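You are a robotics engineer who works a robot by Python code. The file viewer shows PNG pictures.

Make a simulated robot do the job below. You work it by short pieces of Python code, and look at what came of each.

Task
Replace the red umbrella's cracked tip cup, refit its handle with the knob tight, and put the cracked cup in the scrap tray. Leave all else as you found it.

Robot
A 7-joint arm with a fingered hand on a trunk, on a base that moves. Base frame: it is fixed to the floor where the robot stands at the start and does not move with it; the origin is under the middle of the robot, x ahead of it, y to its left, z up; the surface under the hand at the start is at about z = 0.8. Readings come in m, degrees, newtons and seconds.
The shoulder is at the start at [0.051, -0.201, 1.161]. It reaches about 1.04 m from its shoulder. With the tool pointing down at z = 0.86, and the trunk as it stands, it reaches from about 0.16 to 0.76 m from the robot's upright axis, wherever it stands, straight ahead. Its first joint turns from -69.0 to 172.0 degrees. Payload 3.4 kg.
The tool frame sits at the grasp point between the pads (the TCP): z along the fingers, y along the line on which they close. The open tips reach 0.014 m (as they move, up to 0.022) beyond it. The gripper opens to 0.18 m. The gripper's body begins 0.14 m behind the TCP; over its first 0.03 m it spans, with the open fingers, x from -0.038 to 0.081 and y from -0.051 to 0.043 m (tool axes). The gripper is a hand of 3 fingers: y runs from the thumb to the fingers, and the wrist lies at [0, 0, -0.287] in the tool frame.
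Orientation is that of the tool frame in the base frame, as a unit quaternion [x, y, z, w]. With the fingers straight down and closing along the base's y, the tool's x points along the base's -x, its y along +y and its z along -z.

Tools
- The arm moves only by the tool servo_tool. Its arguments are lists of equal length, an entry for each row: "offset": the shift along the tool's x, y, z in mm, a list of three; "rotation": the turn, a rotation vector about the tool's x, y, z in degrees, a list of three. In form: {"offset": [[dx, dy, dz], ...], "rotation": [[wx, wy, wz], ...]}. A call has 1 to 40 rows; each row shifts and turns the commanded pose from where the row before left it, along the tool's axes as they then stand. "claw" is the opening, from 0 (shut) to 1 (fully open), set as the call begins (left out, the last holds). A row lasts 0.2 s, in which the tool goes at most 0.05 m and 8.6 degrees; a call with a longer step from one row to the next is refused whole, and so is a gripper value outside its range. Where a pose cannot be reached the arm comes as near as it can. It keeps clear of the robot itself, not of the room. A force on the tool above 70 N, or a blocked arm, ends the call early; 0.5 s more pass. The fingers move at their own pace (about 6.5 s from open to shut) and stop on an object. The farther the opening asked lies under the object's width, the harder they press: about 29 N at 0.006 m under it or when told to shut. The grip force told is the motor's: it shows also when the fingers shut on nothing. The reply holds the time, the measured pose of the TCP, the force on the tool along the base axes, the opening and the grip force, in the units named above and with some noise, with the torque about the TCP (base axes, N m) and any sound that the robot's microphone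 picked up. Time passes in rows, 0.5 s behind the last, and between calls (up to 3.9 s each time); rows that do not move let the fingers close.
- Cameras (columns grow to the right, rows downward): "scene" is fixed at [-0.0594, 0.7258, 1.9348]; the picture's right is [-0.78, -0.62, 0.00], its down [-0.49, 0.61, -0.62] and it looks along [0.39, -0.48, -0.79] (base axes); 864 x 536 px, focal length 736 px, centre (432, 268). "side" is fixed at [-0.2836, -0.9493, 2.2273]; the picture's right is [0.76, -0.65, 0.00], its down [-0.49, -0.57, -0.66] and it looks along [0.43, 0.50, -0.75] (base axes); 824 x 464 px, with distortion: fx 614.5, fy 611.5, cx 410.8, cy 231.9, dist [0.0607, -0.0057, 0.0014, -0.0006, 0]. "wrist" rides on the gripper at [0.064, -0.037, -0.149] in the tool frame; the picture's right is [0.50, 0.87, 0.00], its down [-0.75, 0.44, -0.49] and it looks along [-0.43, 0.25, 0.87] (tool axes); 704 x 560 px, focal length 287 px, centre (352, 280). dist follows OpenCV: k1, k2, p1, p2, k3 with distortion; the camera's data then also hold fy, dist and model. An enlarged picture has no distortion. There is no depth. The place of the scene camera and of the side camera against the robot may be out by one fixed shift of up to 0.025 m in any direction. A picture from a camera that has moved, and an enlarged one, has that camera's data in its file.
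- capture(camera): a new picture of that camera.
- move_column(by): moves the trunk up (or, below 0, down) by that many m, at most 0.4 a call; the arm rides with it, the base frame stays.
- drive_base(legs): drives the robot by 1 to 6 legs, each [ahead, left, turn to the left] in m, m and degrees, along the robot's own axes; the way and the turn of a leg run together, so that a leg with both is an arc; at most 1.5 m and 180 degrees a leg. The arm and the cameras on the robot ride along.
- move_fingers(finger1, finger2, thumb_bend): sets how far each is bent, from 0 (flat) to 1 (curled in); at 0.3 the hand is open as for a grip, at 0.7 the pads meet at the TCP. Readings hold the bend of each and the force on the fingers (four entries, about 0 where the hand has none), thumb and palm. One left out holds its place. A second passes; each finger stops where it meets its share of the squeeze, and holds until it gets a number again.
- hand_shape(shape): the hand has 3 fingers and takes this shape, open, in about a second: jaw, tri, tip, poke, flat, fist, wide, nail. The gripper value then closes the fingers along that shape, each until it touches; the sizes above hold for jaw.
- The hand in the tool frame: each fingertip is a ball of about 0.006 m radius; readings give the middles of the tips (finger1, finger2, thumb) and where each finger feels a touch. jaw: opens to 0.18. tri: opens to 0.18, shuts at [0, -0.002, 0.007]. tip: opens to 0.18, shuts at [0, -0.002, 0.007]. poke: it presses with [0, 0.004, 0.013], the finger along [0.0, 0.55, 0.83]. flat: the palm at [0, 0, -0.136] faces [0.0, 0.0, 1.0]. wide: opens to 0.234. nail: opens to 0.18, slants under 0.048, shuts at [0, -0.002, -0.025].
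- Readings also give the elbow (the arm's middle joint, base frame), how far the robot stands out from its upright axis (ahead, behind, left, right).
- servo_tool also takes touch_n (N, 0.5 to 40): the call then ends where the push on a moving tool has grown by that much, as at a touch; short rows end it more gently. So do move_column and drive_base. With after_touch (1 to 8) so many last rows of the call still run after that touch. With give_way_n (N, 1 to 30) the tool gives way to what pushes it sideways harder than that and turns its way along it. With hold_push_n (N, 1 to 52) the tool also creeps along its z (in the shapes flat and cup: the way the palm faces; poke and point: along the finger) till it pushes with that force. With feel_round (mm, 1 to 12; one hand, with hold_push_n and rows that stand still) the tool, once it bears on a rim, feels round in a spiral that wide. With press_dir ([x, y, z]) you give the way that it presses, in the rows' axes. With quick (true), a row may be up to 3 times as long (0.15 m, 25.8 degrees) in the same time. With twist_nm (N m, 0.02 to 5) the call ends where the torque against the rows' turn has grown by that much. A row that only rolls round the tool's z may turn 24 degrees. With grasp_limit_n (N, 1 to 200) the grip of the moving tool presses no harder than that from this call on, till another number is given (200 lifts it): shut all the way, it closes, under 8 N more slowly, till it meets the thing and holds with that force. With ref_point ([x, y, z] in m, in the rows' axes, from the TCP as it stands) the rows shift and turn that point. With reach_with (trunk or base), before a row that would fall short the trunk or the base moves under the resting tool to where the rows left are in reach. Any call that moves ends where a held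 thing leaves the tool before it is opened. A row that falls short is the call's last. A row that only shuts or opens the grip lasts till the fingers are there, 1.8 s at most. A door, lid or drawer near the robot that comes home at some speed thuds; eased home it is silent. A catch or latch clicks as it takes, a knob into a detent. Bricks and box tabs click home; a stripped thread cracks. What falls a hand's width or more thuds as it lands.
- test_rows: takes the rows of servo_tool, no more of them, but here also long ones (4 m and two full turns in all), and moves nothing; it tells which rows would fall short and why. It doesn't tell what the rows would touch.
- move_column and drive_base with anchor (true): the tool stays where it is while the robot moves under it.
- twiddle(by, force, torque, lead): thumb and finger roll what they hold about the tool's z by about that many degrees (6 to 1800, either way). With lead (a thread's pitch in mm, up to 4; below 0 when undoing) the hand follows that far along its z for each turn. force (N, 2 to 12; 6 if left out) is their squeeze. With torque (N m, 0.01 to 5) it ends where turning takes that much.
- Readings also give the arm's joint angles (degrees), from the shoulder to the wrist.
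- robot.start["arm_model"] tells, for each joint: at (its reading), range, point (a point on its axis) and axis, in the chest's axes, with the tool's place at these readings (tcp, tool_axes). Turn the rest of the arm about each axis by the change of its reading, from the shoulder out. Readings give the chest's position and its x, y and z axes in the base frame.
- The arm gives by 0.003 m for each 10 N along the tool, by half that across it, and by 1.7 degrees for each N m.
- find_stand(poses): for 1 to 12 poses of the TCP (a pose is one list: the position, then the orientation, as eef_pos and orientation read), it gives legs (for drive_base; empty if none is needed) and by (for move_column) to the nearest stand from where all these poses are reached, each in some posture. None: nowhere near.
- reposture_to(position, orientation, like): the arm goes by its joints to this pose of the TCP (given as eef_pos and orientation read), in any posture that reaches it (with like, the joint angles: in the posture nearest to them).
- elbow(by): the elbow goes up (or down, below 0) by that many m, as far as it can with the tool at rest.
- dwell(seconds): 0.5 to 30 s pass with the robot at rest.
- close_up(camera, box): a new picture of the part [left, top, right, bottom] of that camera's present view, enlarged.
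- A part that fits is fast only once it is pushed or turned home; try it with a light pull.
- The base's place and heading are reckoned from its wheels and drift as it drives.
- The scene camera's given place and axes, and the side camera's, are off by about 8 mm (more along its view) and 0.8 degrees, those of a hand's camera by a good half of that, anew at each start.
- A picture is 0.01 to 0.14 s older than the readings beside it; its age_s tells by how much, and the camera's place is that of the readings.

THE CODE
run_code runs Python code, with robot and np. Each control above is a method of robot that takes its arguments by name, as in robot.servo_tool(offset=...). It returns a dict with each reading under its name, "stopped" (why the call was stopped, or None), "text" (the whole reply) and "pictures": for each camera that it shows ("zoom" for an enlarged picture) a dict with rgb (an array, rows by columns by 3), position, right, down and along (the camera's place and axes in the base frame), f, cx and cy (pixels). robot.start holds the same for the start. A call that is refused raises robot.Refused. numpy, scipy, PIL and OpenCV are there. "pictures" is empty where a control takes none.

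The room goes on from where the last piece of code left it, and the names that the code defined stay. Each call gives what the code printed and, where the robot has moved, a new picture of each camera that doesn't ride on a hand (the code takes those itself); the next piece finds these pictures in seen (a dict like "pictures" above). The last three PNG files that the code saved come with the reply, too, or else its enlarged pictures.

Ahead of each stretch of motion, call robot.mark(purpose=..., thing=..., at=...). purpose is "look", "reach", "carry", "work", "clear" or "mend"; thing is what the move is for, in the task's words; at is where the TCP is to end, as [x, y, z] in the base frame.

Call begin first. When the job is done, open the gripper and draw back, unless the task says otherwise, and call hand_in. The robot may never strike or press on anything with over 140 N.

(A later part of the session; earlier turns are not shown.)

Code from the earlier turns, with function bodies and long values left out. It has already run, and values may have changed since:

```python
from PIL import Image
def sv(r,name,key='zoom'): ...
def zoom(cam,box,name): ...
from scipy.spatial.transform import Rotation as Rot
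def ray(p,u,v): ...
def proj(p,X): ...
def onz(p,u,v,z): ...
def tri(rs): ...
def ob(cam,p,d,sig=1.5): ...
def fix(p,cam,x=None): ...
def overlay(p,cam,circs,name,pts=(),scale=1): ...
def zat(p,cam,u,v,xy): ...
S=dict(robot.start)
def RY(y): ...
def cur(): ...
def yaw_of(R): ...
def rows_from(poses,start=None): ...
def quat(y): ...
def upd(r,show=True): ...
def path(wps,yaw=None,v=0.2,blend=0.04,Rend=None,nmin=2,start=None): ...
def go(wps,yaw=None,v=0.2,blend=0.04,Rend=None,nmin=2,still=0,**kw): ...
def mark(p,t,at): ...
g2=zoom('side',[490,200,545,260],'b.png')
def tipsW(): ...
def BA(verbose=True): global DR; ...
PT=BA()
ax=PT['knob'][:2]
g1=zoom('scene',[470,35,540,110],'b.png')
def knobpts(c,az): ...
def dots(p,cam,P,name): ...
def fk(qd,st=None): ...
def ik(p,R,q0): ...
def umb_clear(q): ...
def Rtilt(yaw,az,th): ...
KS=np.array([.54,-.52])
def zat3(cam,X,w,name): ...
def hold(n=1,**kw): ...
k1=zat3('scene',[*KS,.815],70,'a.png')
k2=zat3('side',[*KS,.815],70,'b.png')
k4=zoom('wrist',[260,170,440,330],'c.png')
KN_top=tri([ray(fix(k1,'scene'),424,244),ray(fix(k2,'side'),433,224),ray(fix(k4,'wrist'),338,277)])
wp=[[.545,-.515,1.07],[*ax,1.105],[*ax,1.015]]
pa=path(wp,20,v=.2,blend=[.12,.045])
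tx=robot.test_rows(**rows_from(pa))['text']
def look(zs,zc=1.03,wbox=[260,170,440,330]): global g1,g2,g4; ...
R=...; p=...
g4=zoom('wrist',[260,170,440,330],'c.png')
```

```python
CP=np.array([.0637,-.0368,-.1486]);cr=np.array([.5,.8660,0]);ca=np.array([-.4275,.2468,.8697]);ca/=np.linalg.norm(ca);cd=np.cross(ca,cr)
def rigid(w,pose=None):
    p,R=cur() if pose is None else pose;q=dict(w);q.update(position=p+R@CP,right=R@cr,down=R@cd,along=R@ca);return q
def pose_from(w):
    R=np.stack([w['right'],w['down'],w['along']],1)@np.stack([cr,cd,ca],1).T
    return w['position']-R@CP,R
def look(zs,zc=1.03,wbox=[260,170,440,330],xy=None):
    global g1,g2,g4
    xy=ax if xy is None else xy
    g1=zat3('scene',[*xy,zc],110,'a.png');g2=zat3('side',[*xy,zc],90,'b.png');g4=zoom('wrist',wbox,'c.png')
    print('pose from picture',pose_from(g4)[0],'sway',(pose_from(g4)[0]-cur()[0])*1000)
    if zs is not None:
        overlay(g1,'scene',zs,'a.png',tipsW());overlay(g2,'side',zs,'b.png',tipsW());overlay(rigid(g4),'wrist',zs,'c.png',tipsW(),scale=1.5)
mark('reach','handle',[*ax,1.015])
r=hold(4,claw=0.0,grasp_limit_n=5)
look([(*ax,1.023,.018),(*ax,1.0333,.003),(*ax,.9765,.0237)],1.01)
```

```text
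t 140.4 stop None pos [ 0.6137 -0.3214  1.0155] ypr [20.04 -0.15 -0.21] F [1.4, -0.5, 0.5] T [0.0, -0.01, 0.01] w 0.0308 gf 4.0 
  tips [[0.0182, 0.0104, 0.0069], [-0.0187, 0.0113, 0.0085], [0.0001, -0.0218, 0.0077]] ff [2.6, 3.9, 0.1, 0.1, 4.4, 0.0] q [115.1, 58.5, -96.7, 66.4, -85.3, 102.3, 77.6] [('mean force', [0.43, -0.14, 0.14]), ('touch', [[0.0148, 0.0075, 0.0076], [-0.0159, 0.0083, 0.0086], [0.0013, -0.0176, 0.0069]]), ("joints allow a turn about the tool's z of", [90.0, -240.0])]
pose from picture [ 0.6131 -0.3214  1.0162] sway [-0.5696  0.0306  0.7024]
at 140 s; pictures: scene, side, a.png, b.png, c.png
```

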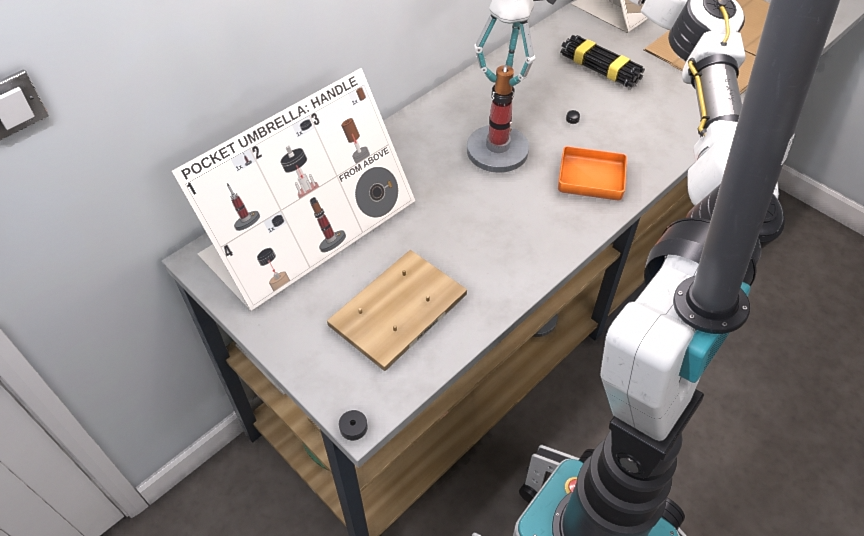

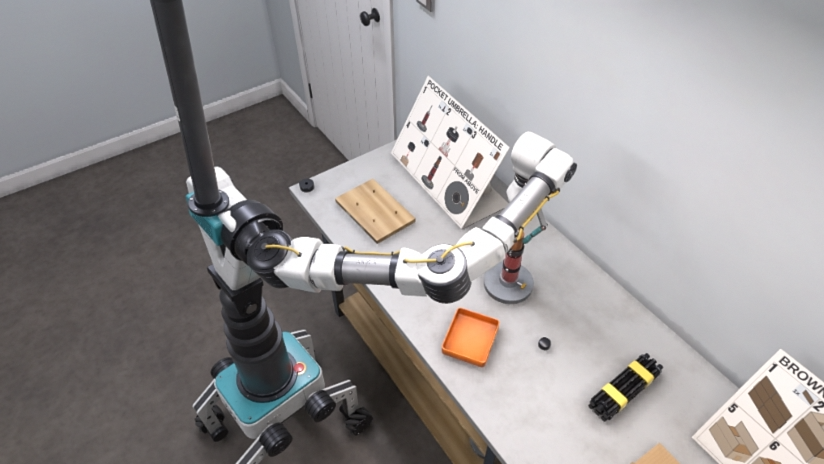

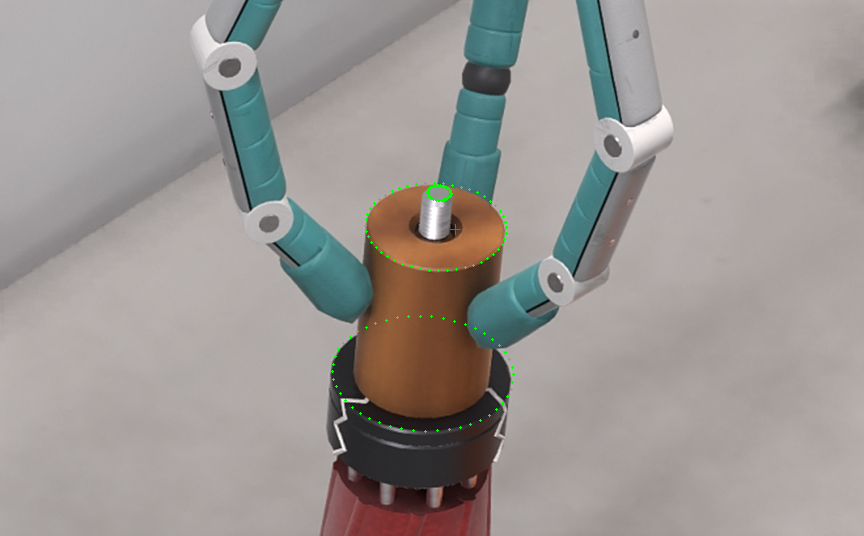

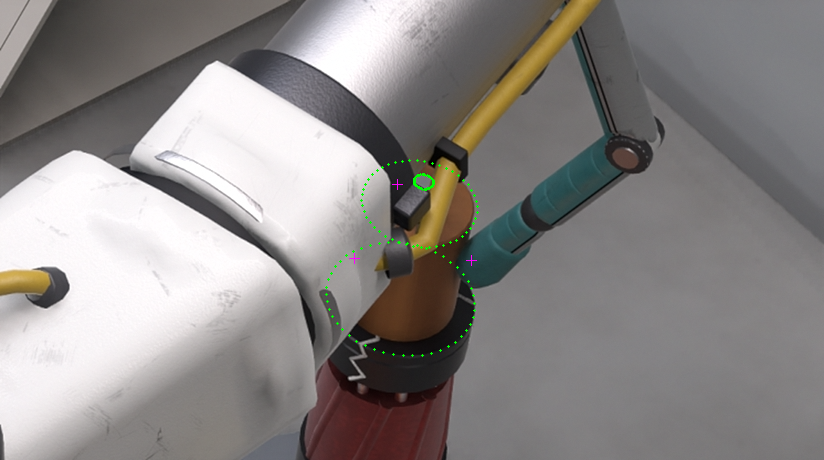

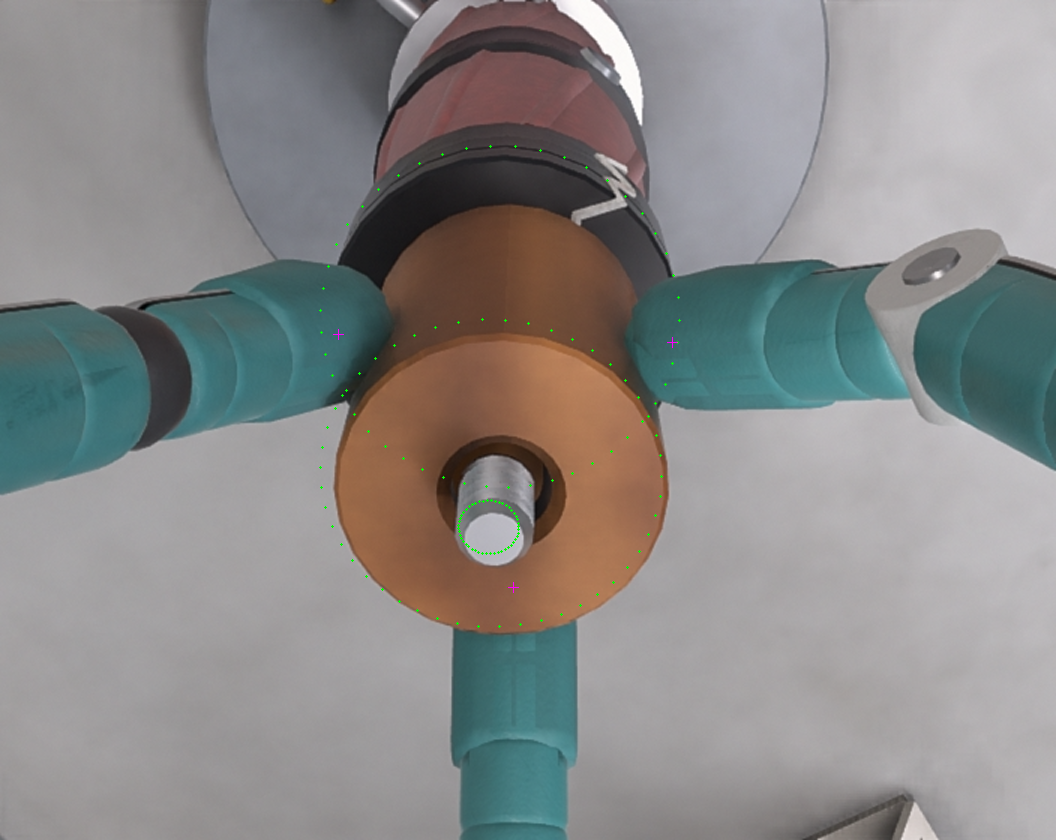

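```python
HG=dict(pos=cur()[0],tips=S['fingertips'],g4=g4,g1=g1)
mark('work','handle',[*ax,1.086])
r=go([[.6144,-.3224,1.022],[.6144,-.3224,1.086]],v=.035,blend=.005,claw=0.0,grasp_limit_n=5,touch_n=12)
look(None,1.04)
```

```text
t 144.3 stop None pos [ 0.6141 -0.3227  1.0837] ypr [20.04 -0.15 -0.21] F [0.9, 0.8, -0.9] T [0.0, 0.0, 0.0] w 0.0309 gf 3.4 
  tips [[0.0182, 0.0104, 0.0069], [-0.0181, 0.0113, 0.0069], [0.0001, -0.0218, 0.0077]] ff [3.1, 4.1, 0.0, 0.1, 4.6, 0.1] q [120.2, 54.9, -94.9, 60.0, -85.9, 109.4, 75.1] [('touch', [[0.0155, 0.0076, 0.0067], [-0.0149, 0.0082, 0.0064], [0.0015, -0.0175, 0.0068]]), ("joints allow a turn about the tool's z of", [90.0, -240.0])]
pose from picture [ 0.6139 -0.3225  1.0838] sway [-0.1537  0.2303  0.1189]
at 144 s; pictures: scene, side, a.png, b.png, c.png
```

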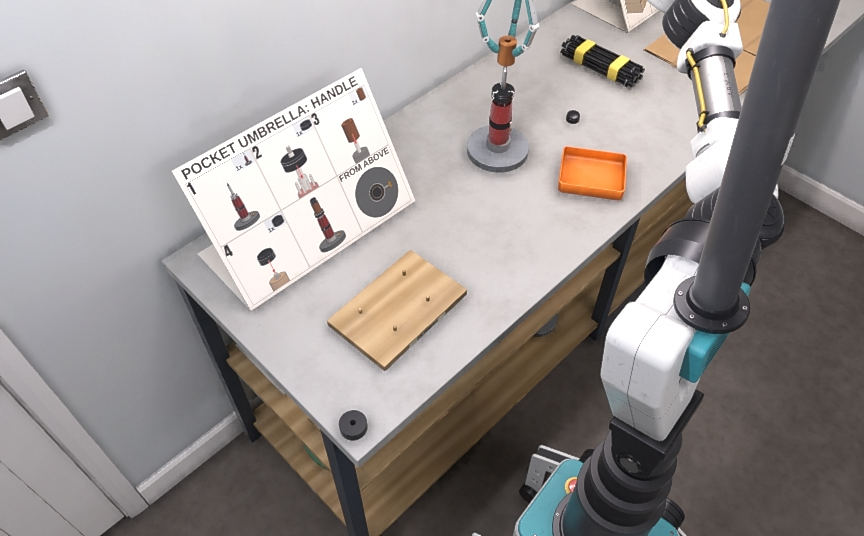

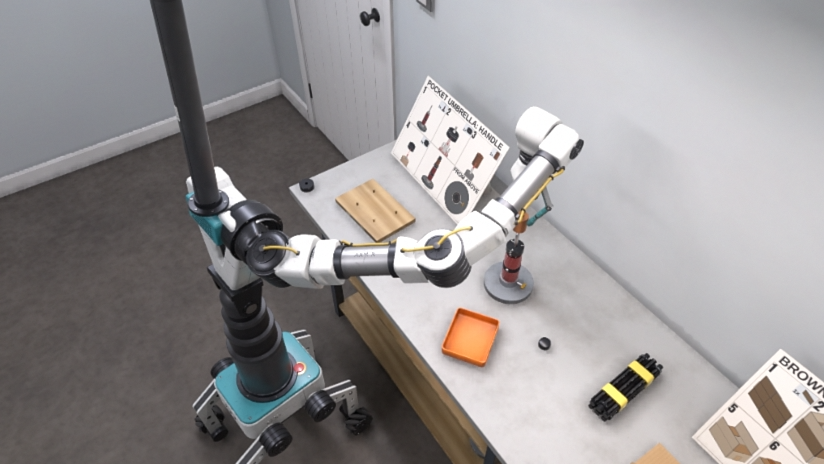

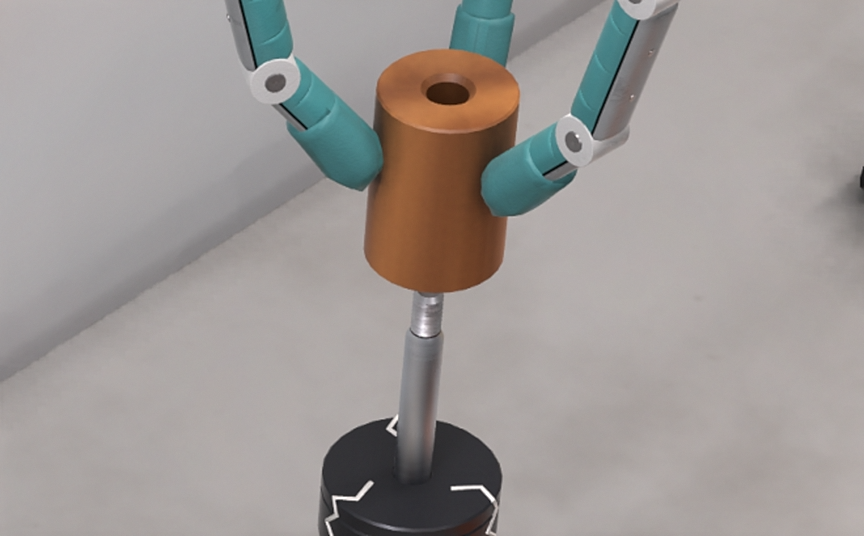

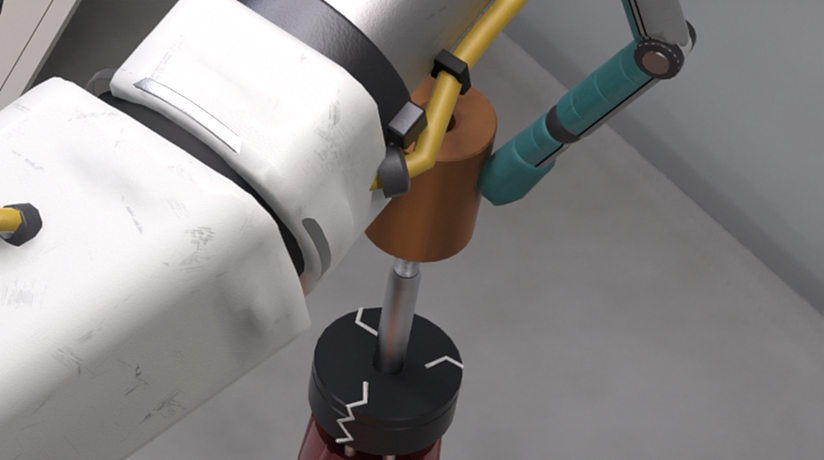

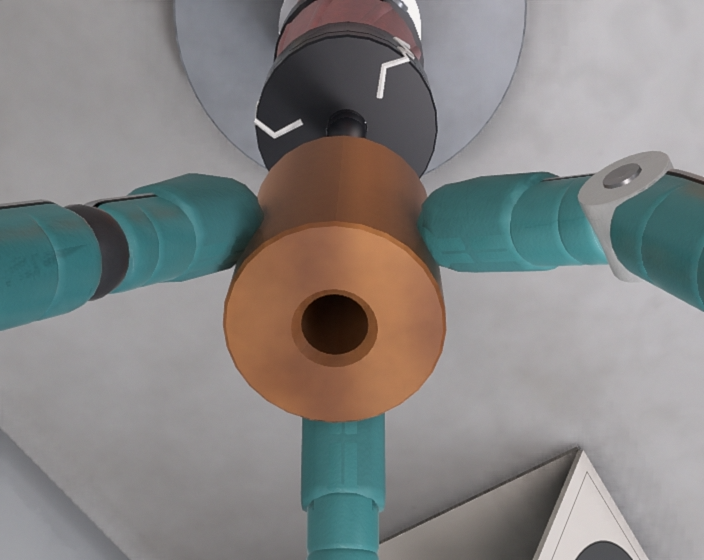

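```python
HREF=dict(pos=cur()[0],g1=g1,g2=g2,g4=g4)
HS=np.array([.515,-.17])
mark('carry','handle',[*HS,.839])
r=go([[.612,-.319,1.094],[*HS,1.08],[*HS,.847]],20,v=.13,blend=[.008,.11],claw=0.0,grasp_limit_n=5)
if not r['stopped']:
    p=cur()[0];r=go([[p[0],p[1],.836]],v=.012,touch_n=2,claw=0.0,grasp_limit_n=5,still=2)
look(None,.83,xy=HS)
```

```text
t 149.4 stop None pos [ 0.5126 -0.169   0.8475] ypr [20.15  0.02  0.11] F [0.5, -0.2, 0.6] T [0.0, 0.02, 0.0] w 0.0309 gf 3.6 
  tips [[0.0184, 0.0109, 0.006], [-0.0181, 0.0113, 0.0069], [0.0001, -0.0218, 0.0077]] ff [3.2, 3.4, 0.1, 0.0, 4.7, 0.0] q [103.3, 62.8, -102.1, 102.0, -88.2, 83.8, 108.6] [('touch', [[0.015, 0.0077, 0.0074], [-0.0152, 0.0087, 0.0071], [0.0011, -0.0178, 0.0074]]), ("joints allow a turn about the tool's z of", [60.0, -280.0])]
t 151.5 stop stopped in row 8: the force on the tool changed by as much as was asked; the commanded pose now lies on the row's line, as far along as the tool got pos [ 0.512  -0.1704  0.8403] ypr [20.15  0.02  0.11] F [0.0, 0.6, 1.1] T [0.02, -0.01, -0.02] w 0.0309 gf 3.4 
  tips [[0.0174, 0.0113, 0.0069], [-0.0181, 0.0113, 0.0069], [0.0001, -0.0218, 0.0077]] ff [3.6, 4.1, 0.0, 0.1, 4.4, 0.0] q [102.5, 62.7, -102.2, 101.6, -88.7, 83.1, 108.4] [('touch', [[0.0153, 0.0081, 0.0066], [-0.0149, 0.0091, 0.0067], [0.0004, -0.0172, 0.0069]]), ("joints allow a turn about the tool's z of", [60.0, -280.0]), ('stopped in row 8', "the force on the tool changed by as much as was asked; the commanded pose now lies on the row's line, as far along as the tool got")]
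pose from picture [ 0.5144 -0.1701  0.8394] sway [ 2.3953  0.2988 -0.8526]
at 151 s; pictures: scene, side, a.png, b.png, c.png
```

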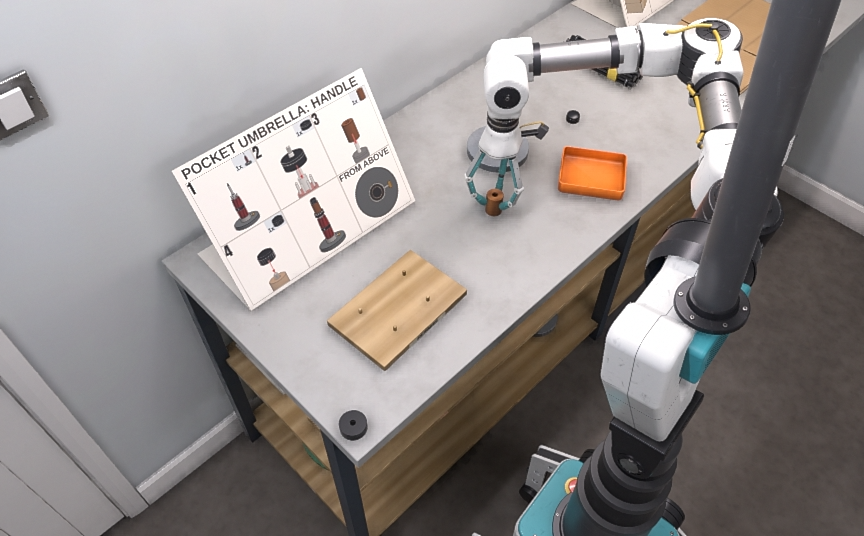

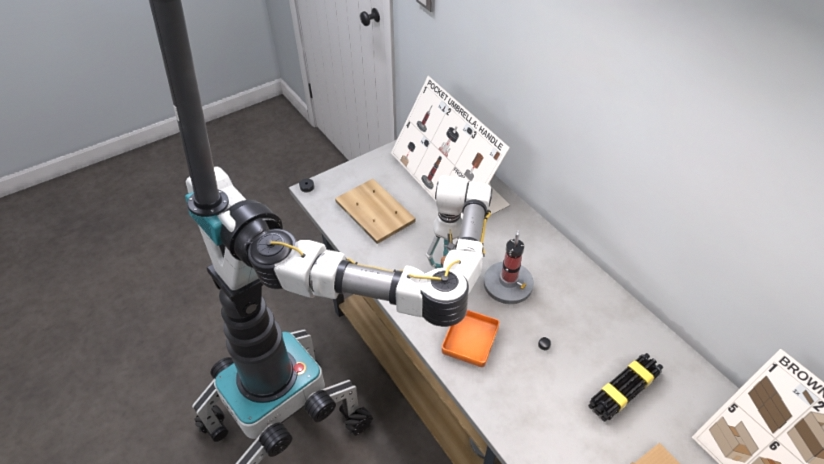

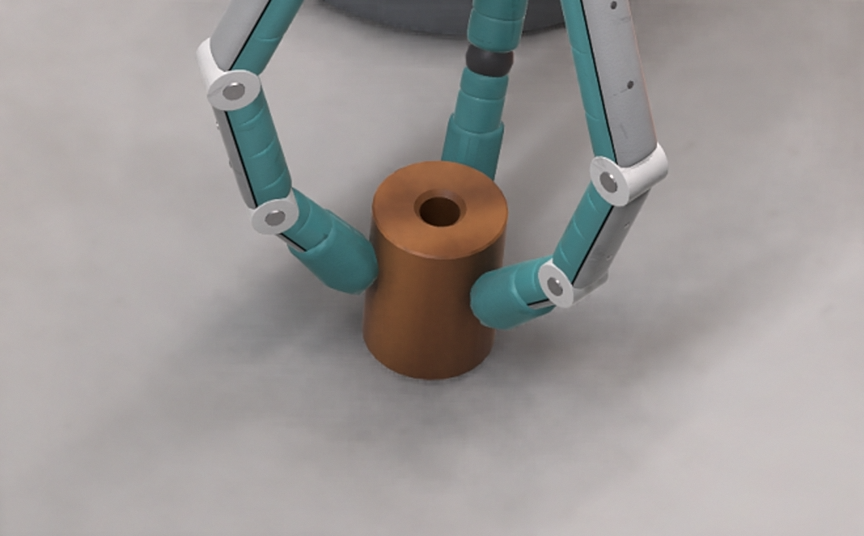

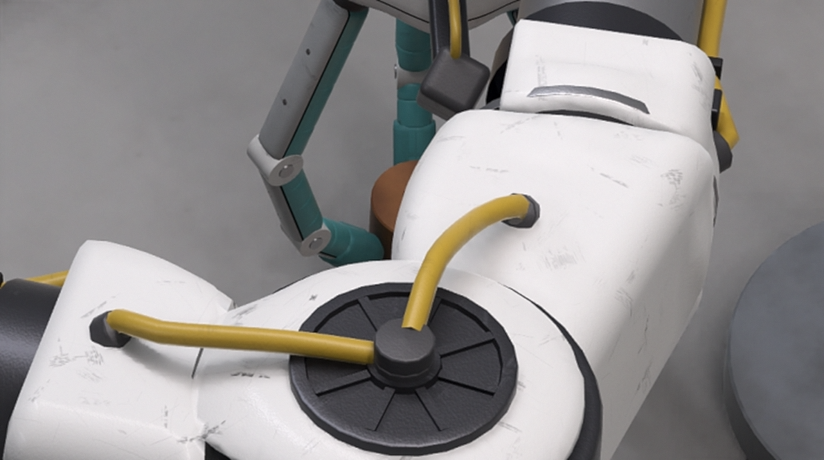

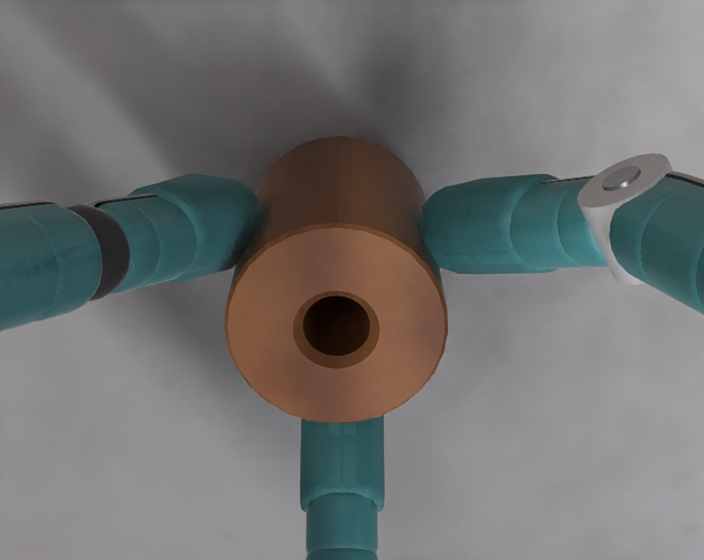

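```python
HP=(cur()[0]+pose_from(g4)[0])/2;HPg4=g4;HPg1=g1
EST=dict(p=HP.copy(),n=2)
def cur(): return EST['p'].copy(),Rot.from_quat(S['orientation']).as_matrix()
_upd=upd
def go(wps,yaw=None,v=0.2,blend=0.04,Rend=None,nmin=2,still=0,**kw):
    pa=path(wps,yaw,v,blend,Rend,nmin);rows=rows_from(pa);far=np.linalg.norm(pa[-1][0]-EST['p'])
    for _ in range(still): rows['offset'].append([0,0,0]);rows['rotation'].append([0,0,0])
    r=robot.servo_tool(**rows,**kw);m=np.array(r['eef_pos'])
    if r['stopped']: EST.update(p=m,n=1)
    else:
        n=min(EST['n'],2 if far>.1 else 4)+1;EST.update(p=pa[-1][0]+(m-pa[-1][0])/n,n=n)
    print('measured',m);return _upd(r)
def hold(n=1,**kw):
    r=robot.servo_tool(offset=[[0,0,0]]*n,rotation=[[0,0,0]]*n,**kw);m=np.array(r['eef_pos'])
    if r['stopped'] or 'hold_push_n' in kw or 'give_way_n' in kw: EST.update(p=m,n=1)
    else: k=min(EST['n'],4)+1;EST.update(p=EST['p']+(m-EST['p'])/k,n=k)
    print('measured',m);return _upd(r)
def upd(r): EST.update(p=np.array(r['eef_pos']),n=1);return _upd(r)
mark('clear','handle',[HP[0],HP[1],.9])
r=hold(1,claw=.29)
mark('reach','cracked tip cup',[*ax,.9735])
r=go([[HP[0],HP[1],1.07],[*ax,1.105],[*ax,.9735]],20,v=.17,blend=[.12,.04],claw=.36,still=2)
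look([(*ax,1.0333,.003),(*ax,.9765,.0237),(*ax,.9565,.0237)],.99)
```

```text
measured [ 0.5122 -0.1706  0.8398]
t 152.7 stop None pos [ 0.5129 -0.1704  0.8398] ypr [20.15  0.02  0.11] F [-0.6, 0.0, 0.7] T [-0.01, -0.01, -0.01] w 0.0516 gf 0.0 
  tips [[0.0278, 0.0165, 0.0067], [-0.0271, 0.0155, 0.0077], [0.0005, -0.0334, 0.007]] ff [0.0, 0.0, 0.1, 0.0, 0.0, 0.0] q [102.5, 62.7, -102.2, 101.6, -88.7, 83.0, 108.4] [('mean force', [-0.29, 0.15, 0.3]), ("joints allow a turn about the tool's z of", [60.0, -280.0])]
measured [ 0.6164 -0.3221  0.974 ]
t 157.5 stop None pos [ 0.6153 -0.3225  0.9737] ypr [20.15  0.02  0.11] F [0.0, 0.7, -0.4] T [-0.02, -0.01, 0.01] w 0.0641 gf 0.1 
  tips [[0.0341, 0.0186, 0.0071], [-0.0331, 0.018, 0.0085], [0.0, -0.0381, 0.007]] ff [0.0, 0.1, 0.1, 0.0, 0.0, 0.0] q [111.1, 59.3, -96.8, 67.3, -85.6, 98.5, 77.8] [('mean force', [0.08, -0.01, 0.17]), ("joints allow a turn about the tool's z of", [90.0, -250.0])]
pose from picture [ 0.6164 -0.3219  0.976 ] sway [1.0955 0.6838 2.3451]
at 158 s; pictures: scene, side, a.png, b.png, c.png
```

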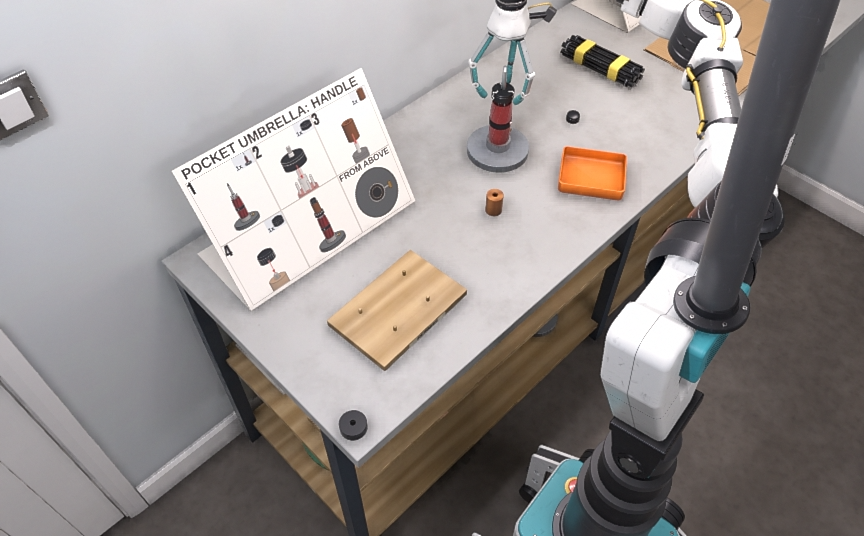

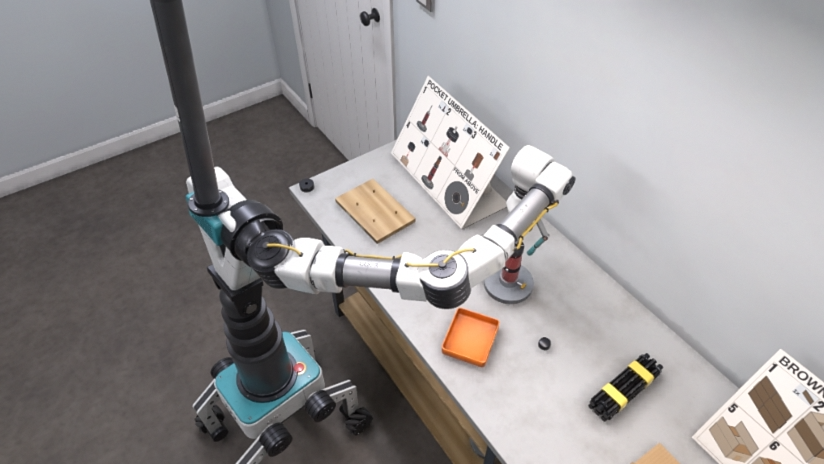

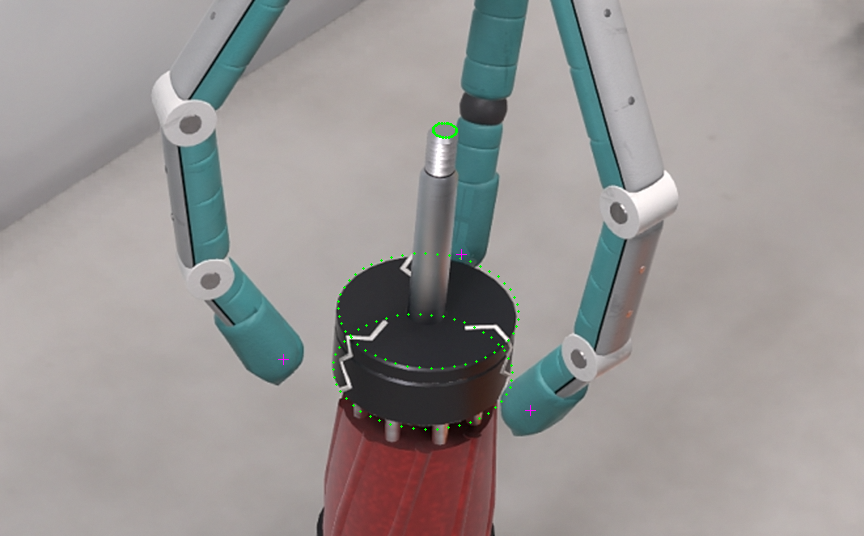

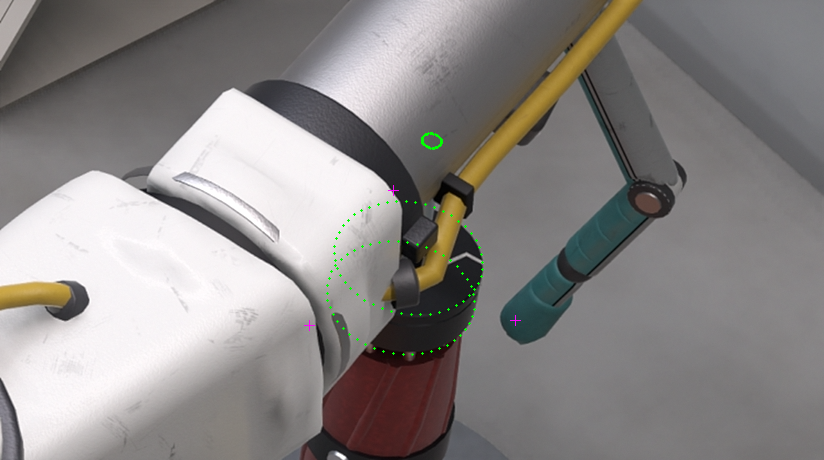

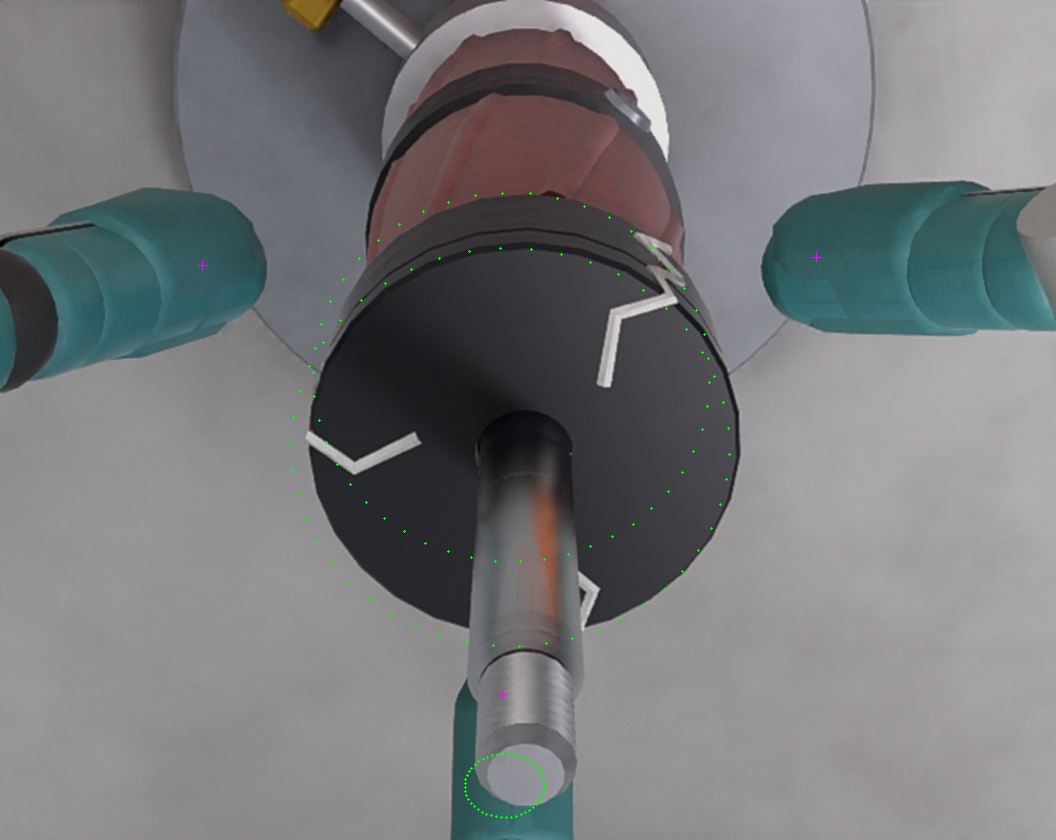

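```python
p=cur()[0]+.0012*np.array([-.766,.643,0])
mark('reach','cracked tip cup',p)
r=go([p],nmin=1,v=.05,claw=0.0,grasp_limit_n=6,still=9)
look(None,.99);CG=dict(pos=cur()[0],g4=g4,g1=g1,g2=g2,tips=S['fingertips'])
Image.fromarray(g4['rgb']).save('cg.png')
if .036<S['grip_width']<.048:
    mark('work','cracked tip cup',[p[0],p[1],1.064])
    p=cur()[0];r=go([p+[0,0,.012]],v=.015,claw=0.0,grasp_limit_n=6,touch_n=12)
    look(None,.99)
```

```text
measured [ 0.6163 -0.3226  0.9734]
t 159.6 stop None pos [ 0.6149 -0.322   0.9736] ypr [20.15  0.02  0.11] F [2.2, 0.9, 0.7] T [0.01, 0.03, 0.02] w 0.0427 gf 5.8 
  tips [[0.0247, 0.0153, 0.007], [-0.0237, 0.0125, 0.0067], [-0.0002, -0.0275, 0.0068]] ff [5.1, 5.4, 0.1, 0.0, 6.0, 0.0] q [111.1, 59.6, -96.7, 67.8, -85.6, 98.5, 78.0] [('mean force', [0.58, 0.03, 0.03]), ('touch', [[0.0219, 0.0119, 0.0074], [-0.0188, 0.0111, 0.0069], [0.0006, -0.0233, 0.007]]), ("joints allow a turn about the tool's z of", [90.0, -250.0])]
pose from picture [ 0.6159 -0.3225  0.9733] sway [ 1.0274 -0.5325 -0.2764]
measured [ 0.6152 -0.3221  0.9846]
t 161.6 stop None pos [ 0.6149 -0.322   0.9854] ypr [20.15  0.02  0.11] F [0.1, -0.5, -1.0] T [-0.02, -0.01, 0.01] w 0.0427 gf 6.4 
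  tips [[0.0247, 0.0153, 0.007], [-0.0237, 0.0125, 0.0067], [-0.0002, -0.0275, 0.0068]] ff [5.3, 5.4, 0.0, 0.0, 6.4, 0.0] q [112.0, 59.2, -96.3, 67.2, -85.6, 99.8, 77.9] [('touch', [[0.0221, 0.0111, 0.008], [-0.0185, 0.0105, 0.0073], [0.0015, -0.0238, 0.0072]]), ("joints allow a turn about the tool's z of", [90.0, -250.0])]
pose from picture [ 0.6167 -0.3221  0.986 ] sway [ 1.7582 -0.1407  0.5667]
at 162 s; pictures: scene, side, a.png, b.png, c.png
```

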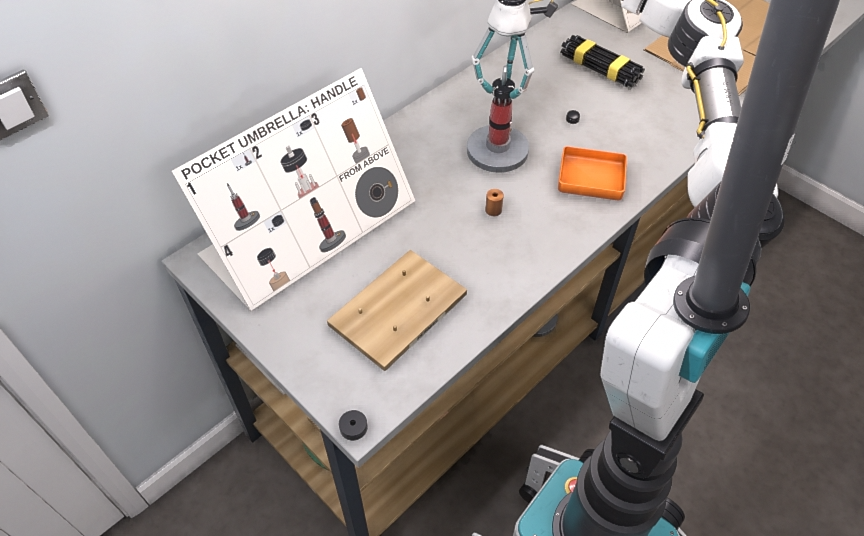

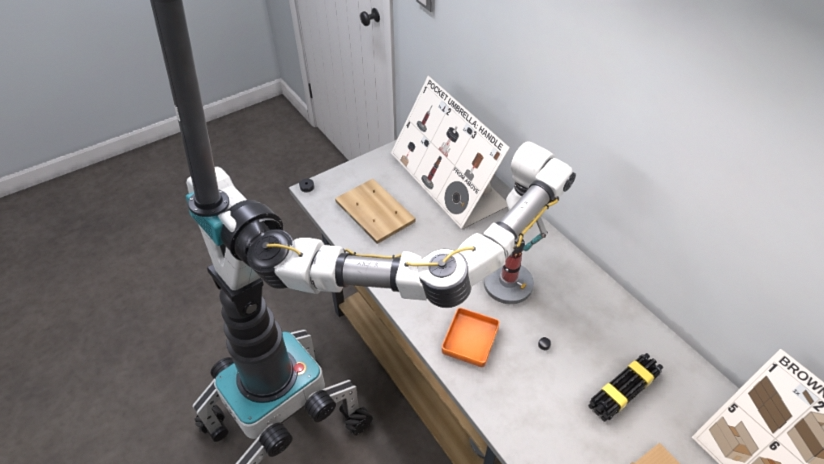

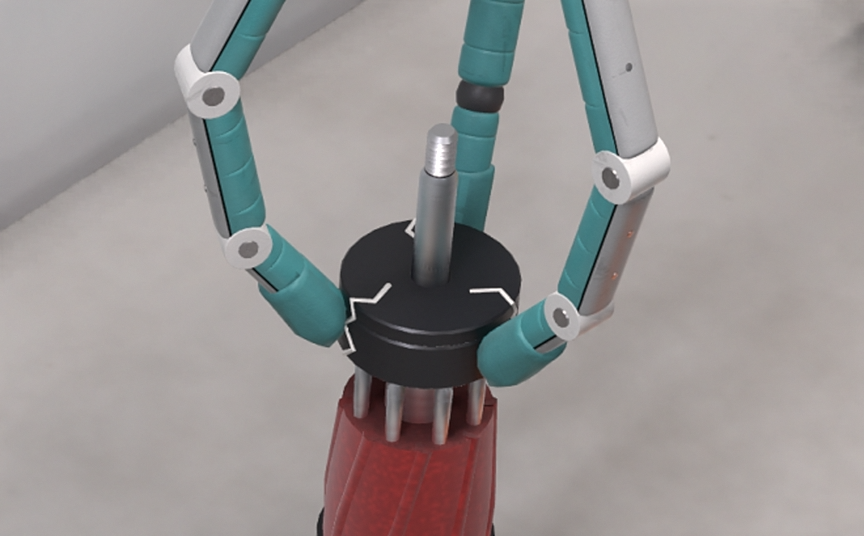

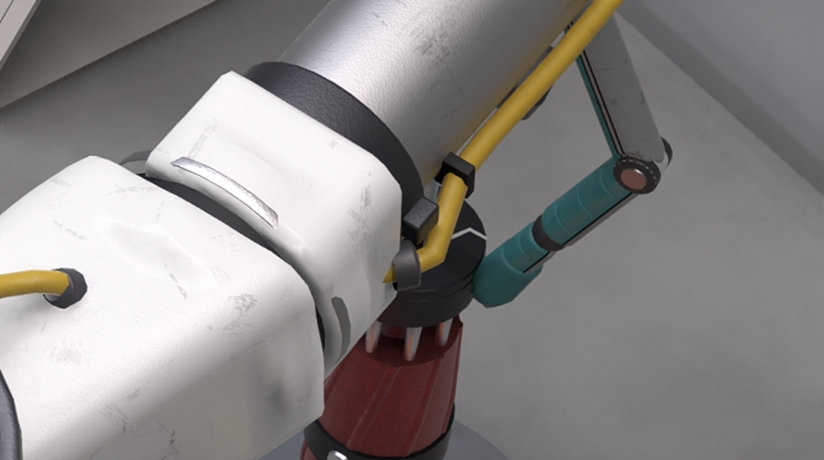

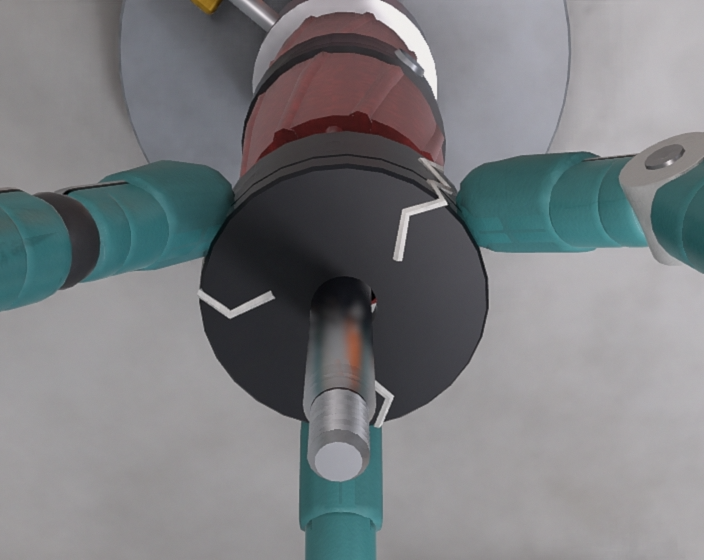

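```python
p=cur()[0];mark('work','cracked tip cup',[p[0],p[1],1.064])
r=go([[p[0],p[1],1.064]],v=.04,claw=0.0,grasp_limit_n=6,touch_n=12)
look(None,1.04);CREF=dict(pos=cur()[0],g1=g1,g2=g2,g4=g4)
Image.fromarray(np.vstack([g1['rgb'][:,200:660],g2['rgb'][:,180:640],g4['rgb'][:,120:580]])).save('cref.png')
TC=np.mean([PT[k] for k in ('T1','T2','T3','T4')],0)[:2];print(TC)
if not r['stopped'] and S['grip_width']>.036:
    mark('carry','cracked tip cup',[*TC,.821])
    wp=[[p[0]-.003,p[1],1.074],[*TC,1.06],[*TC,.834]]
    tx=robot.test_rows(**rows_from(path(wp,58,v=.14,blend=[.008,.12])))['text'];print(tx)
    if tx.startswith('every'):
        r=go(wp,58,v=.14,blend=[.008,.12],claw=0.0,grasp_limit_n=6)
        g1=zat3('scene',[*TC,.83],130,'a.png');g4=zoom('wrist',[180,100,520,400],'c.png')
```

```text
measured [ 0.6143 -0.3217  1.064 ]
t 165.7 stop None pos [ 0.6148 -0.3219  1.064 ] ypr [20.15  0.02  0.11] F [-0.5, -0.5, -0.6] T [-0.04, 0.0, 0.01] w 0.0439 gf 6.3 
  tips [[0.0253, 0.0145, 0.006], [-0.0237, 0.0125, 0.0067], [-0.0002, -0.0275, 0.0068]] ff [5.7, 5.4, 0.1, 0.0, 6.4, 0.1] q [119.3, 55.9, -96.6, 61.8, -84.8, 107.1, 75.8] [('touch', [[0.022, 0.0117, 0.0055], [-0.0187, 0.0108, 0.0071], [0.0012, -0.0228, 0.0066]]), ("joints allow a turn about the tool's z of", [90.0, -240.0])]
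pose from picture [ 0.6141 -0.3213  1.0644] sway [-0.6953  0.61    0.3686]
[ 0.4079 -0.3842]
every row is in reach
fingertips at the last pose, as now bent (base frame): [[0.382, -0.397, 0.828], [0.41, -0.358, 0.827], [0.431, -0.399, 0.827]]
measured [ 0.4081 -0.3842  0.832 ]
t 170.6 stop None pos [ 0.408  -0.3842  0.8333] ypr [57.74 -0.2   0.11] F [0.8, 0.1, 0.7] T [0.03, -0.02, 0.02] w 0.0435 gf 6.2 
  tips [[0.0247, 0.0138, 0.007], [-0.0237, 0.0125, 0.0067], [-0.0002, -0.0275, 0.0068]] ff [5.5, 5.1, 0.0, 0.1, 6.4, 0.1] q [103.0, 93.6, -101.1, 103.0, -91.7, 85.6, 41.8] [('touch', [[0.0221, 0.0106, 0.0071], [-0.0191, 0.011, 0.0071], [0.0011, -0.023, 0.0077]]), ("joints allow a turn about the tool's z of", [130.0, -210.0])]
at 171 s; pictures: scene, side, cref.png, a.png, c.png
```

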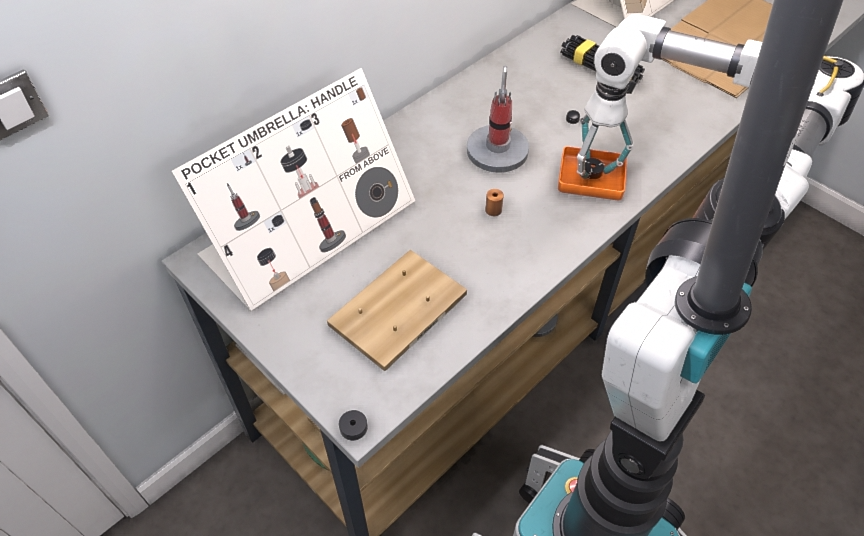

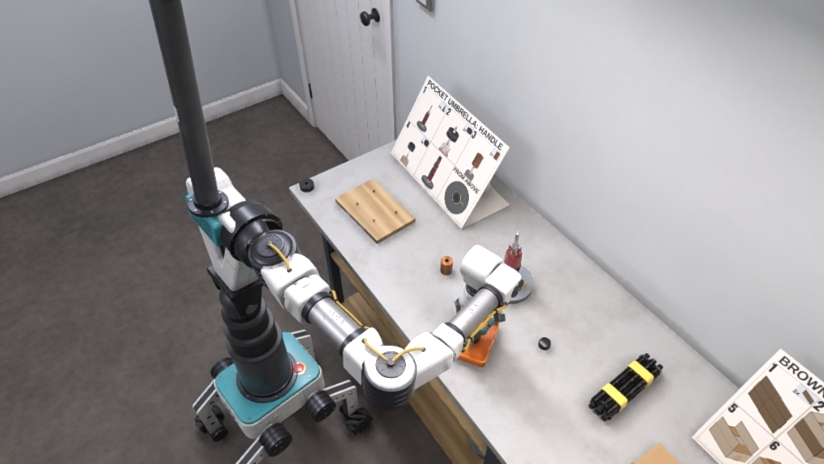

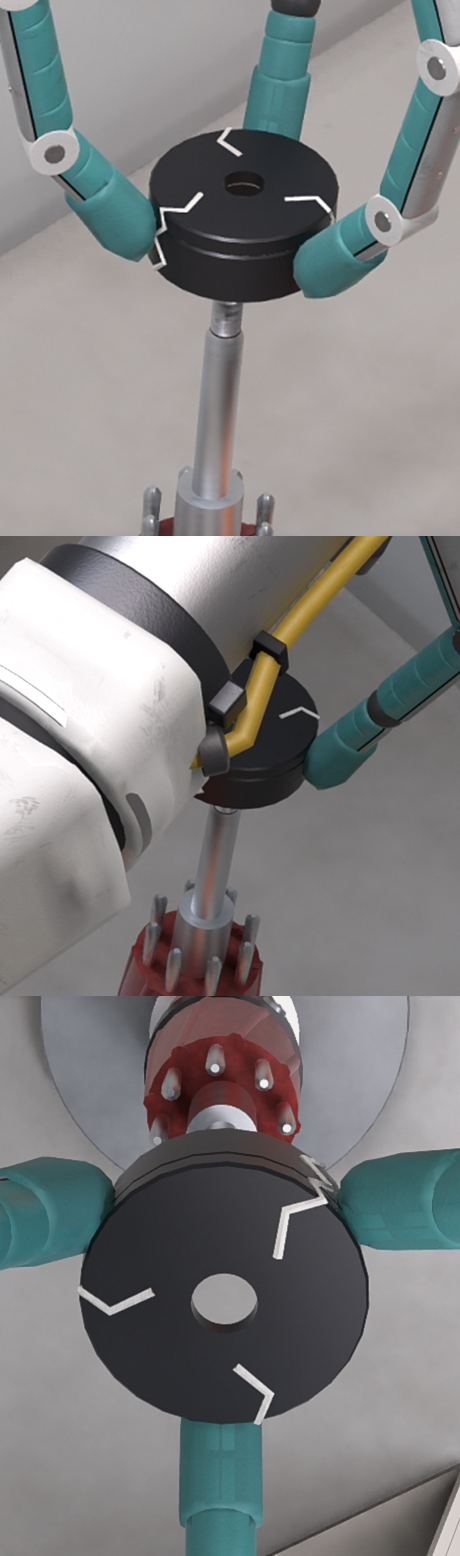

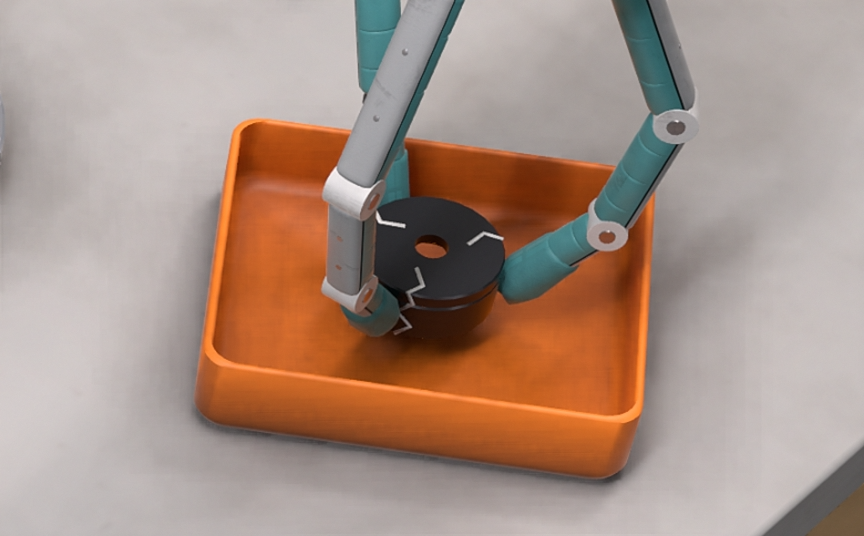

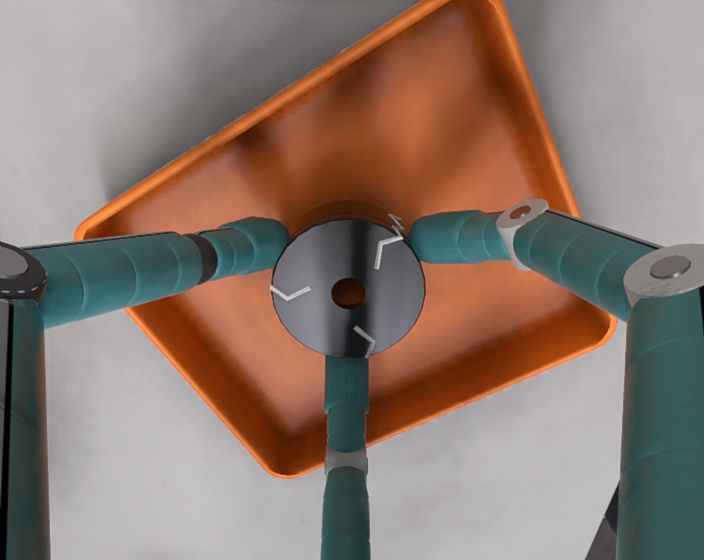

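```python
r=go([[*TC,.816]],v=.018,touch_n=2,claw=0.0,grasp_limit_n=6)
mark('clear','cracked tip cup',[*TC,.9])
r=hold(1,claw=.32)
g1=zat3('scene',[*TC,.83],130,'tray.png')
SP=PT['cup'][:2].copy()
wp=[[*TC,.93],[*SP,.93],[*SP,.855]]
pa=path(wp,58,v=.22,blend=[.07,.07])
tx=robot.test_rows(**rows_from(pa+[([*SP,.816],RY(58))]))['text'];print(tx,len(pa))
if tx.startswith('every'):
    mark('reach','new tip cup',[*SP,.817])
    r=go(wp,58,v=.22,blend=[.07,.07],claw=.32,still=2)
    look([(*SP,.8195,.0235),(*SP,.8195,.0055),(*SP,.7995,.0235)],.83,xy=SP)
```

```text
measured [ 0.4095 -0.3839  0.8203]
t 172.7 stop stopped in row 8: the force on the tool changed by as much as was asked; the commanded pose now lies on the row's line, as far along as the tool got pos [ 0.4095 -0.3839  0.8203] ypr [57.74 -0.15  0.21] F [0.3, -1.1, 0.5] T [0.0, -0.02, -0.01] w 0.0439 gf 6.3 
  tips [[0.0243, 0.0143, 0.0061], [-0.0237, 0.0125, 0.0067], [-0.0002, -0.0275, 0.0068]] ff [5.6, 5.6, 0.0, 0.1, 6.6, 0.1] q [101.6, 93.3, -101.7, 102.6, -92.0, 83.7, 41.8] [('touch', [[0.0223, 0.0122, 0.0053], [-0.0192, 0.0109, 0.0074], [0.0008, -0.0223, 0.0072]]), ("joints allow a turn about the tool's z of", [130.0, -210.0]), ('stopped in row 8', "the force on the tool changed by as much as was asked; the commanded pose now lies on the row's line, as far along as the tool got")]
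measured [ 0.4094 -0.384   0.8203]
t 173.8 stop None pos [ 0.4094 -0.384   0.8203] ypr [57.74 -0.15  0.21] F [0.4, -0.2, 0.0] T [-0.01, 0.03, -0.01] w 0.0577 gf 0.1 
  tips [[0.0296, 0.017, 0.0072], [-0.0299, 0.0166, 0.0074], [0.0001, -0.0349, 0.0075]] ff [0.1, 0.0, 0.0, 0.0, 0.1, 0.1] q [101.6, 93.3, -101.7, 102.6, -92.0, 83.7, 41.9] [('mean force', [-0.03, -0.15, -0.01]), ("joints allow a turn about the tool's z of", [130.0, -210.0])]
every row is in reach
fingertips at the last pose, as now bent (base frame): [[0.376, 0.358, 0.803], [0.408, 0.409, 0.803], [0.436, 0.356, 0.803]] 31
measured [0.4055 0.3757 0.8512]
t 181.2 stop None pos [0.4057 0.3755 0.8537] ypr [57.64  0.15 -0.21] F [1.0, 0.1, 0.8] T [0.0, -0.02, 0.01] w 0.0565 gf 0.0 
  tips [[0.0298, 0.0172, 0.0083], [-0.0299, 0.0166, 0.0074], [0.0001, -0.0349, 0.0075]] ff [0.0, 0.1, 0.0, 0.0, 0.0, 0.1] q [100.0, -11.3, -97.1, 77.1, -84.6, 83.4, 120.2] [('mean force', [-0.25, -0.04, 0.09]), ("joints allow a turn about the tool's z of", [50.0, -290.0])]
pose from picture [0.405  0.3769 0.8499] sway [-0.7456  1.3436 -3.8198]
at 181 s; pictures: scene, side, a.png, b.png, c.png
```

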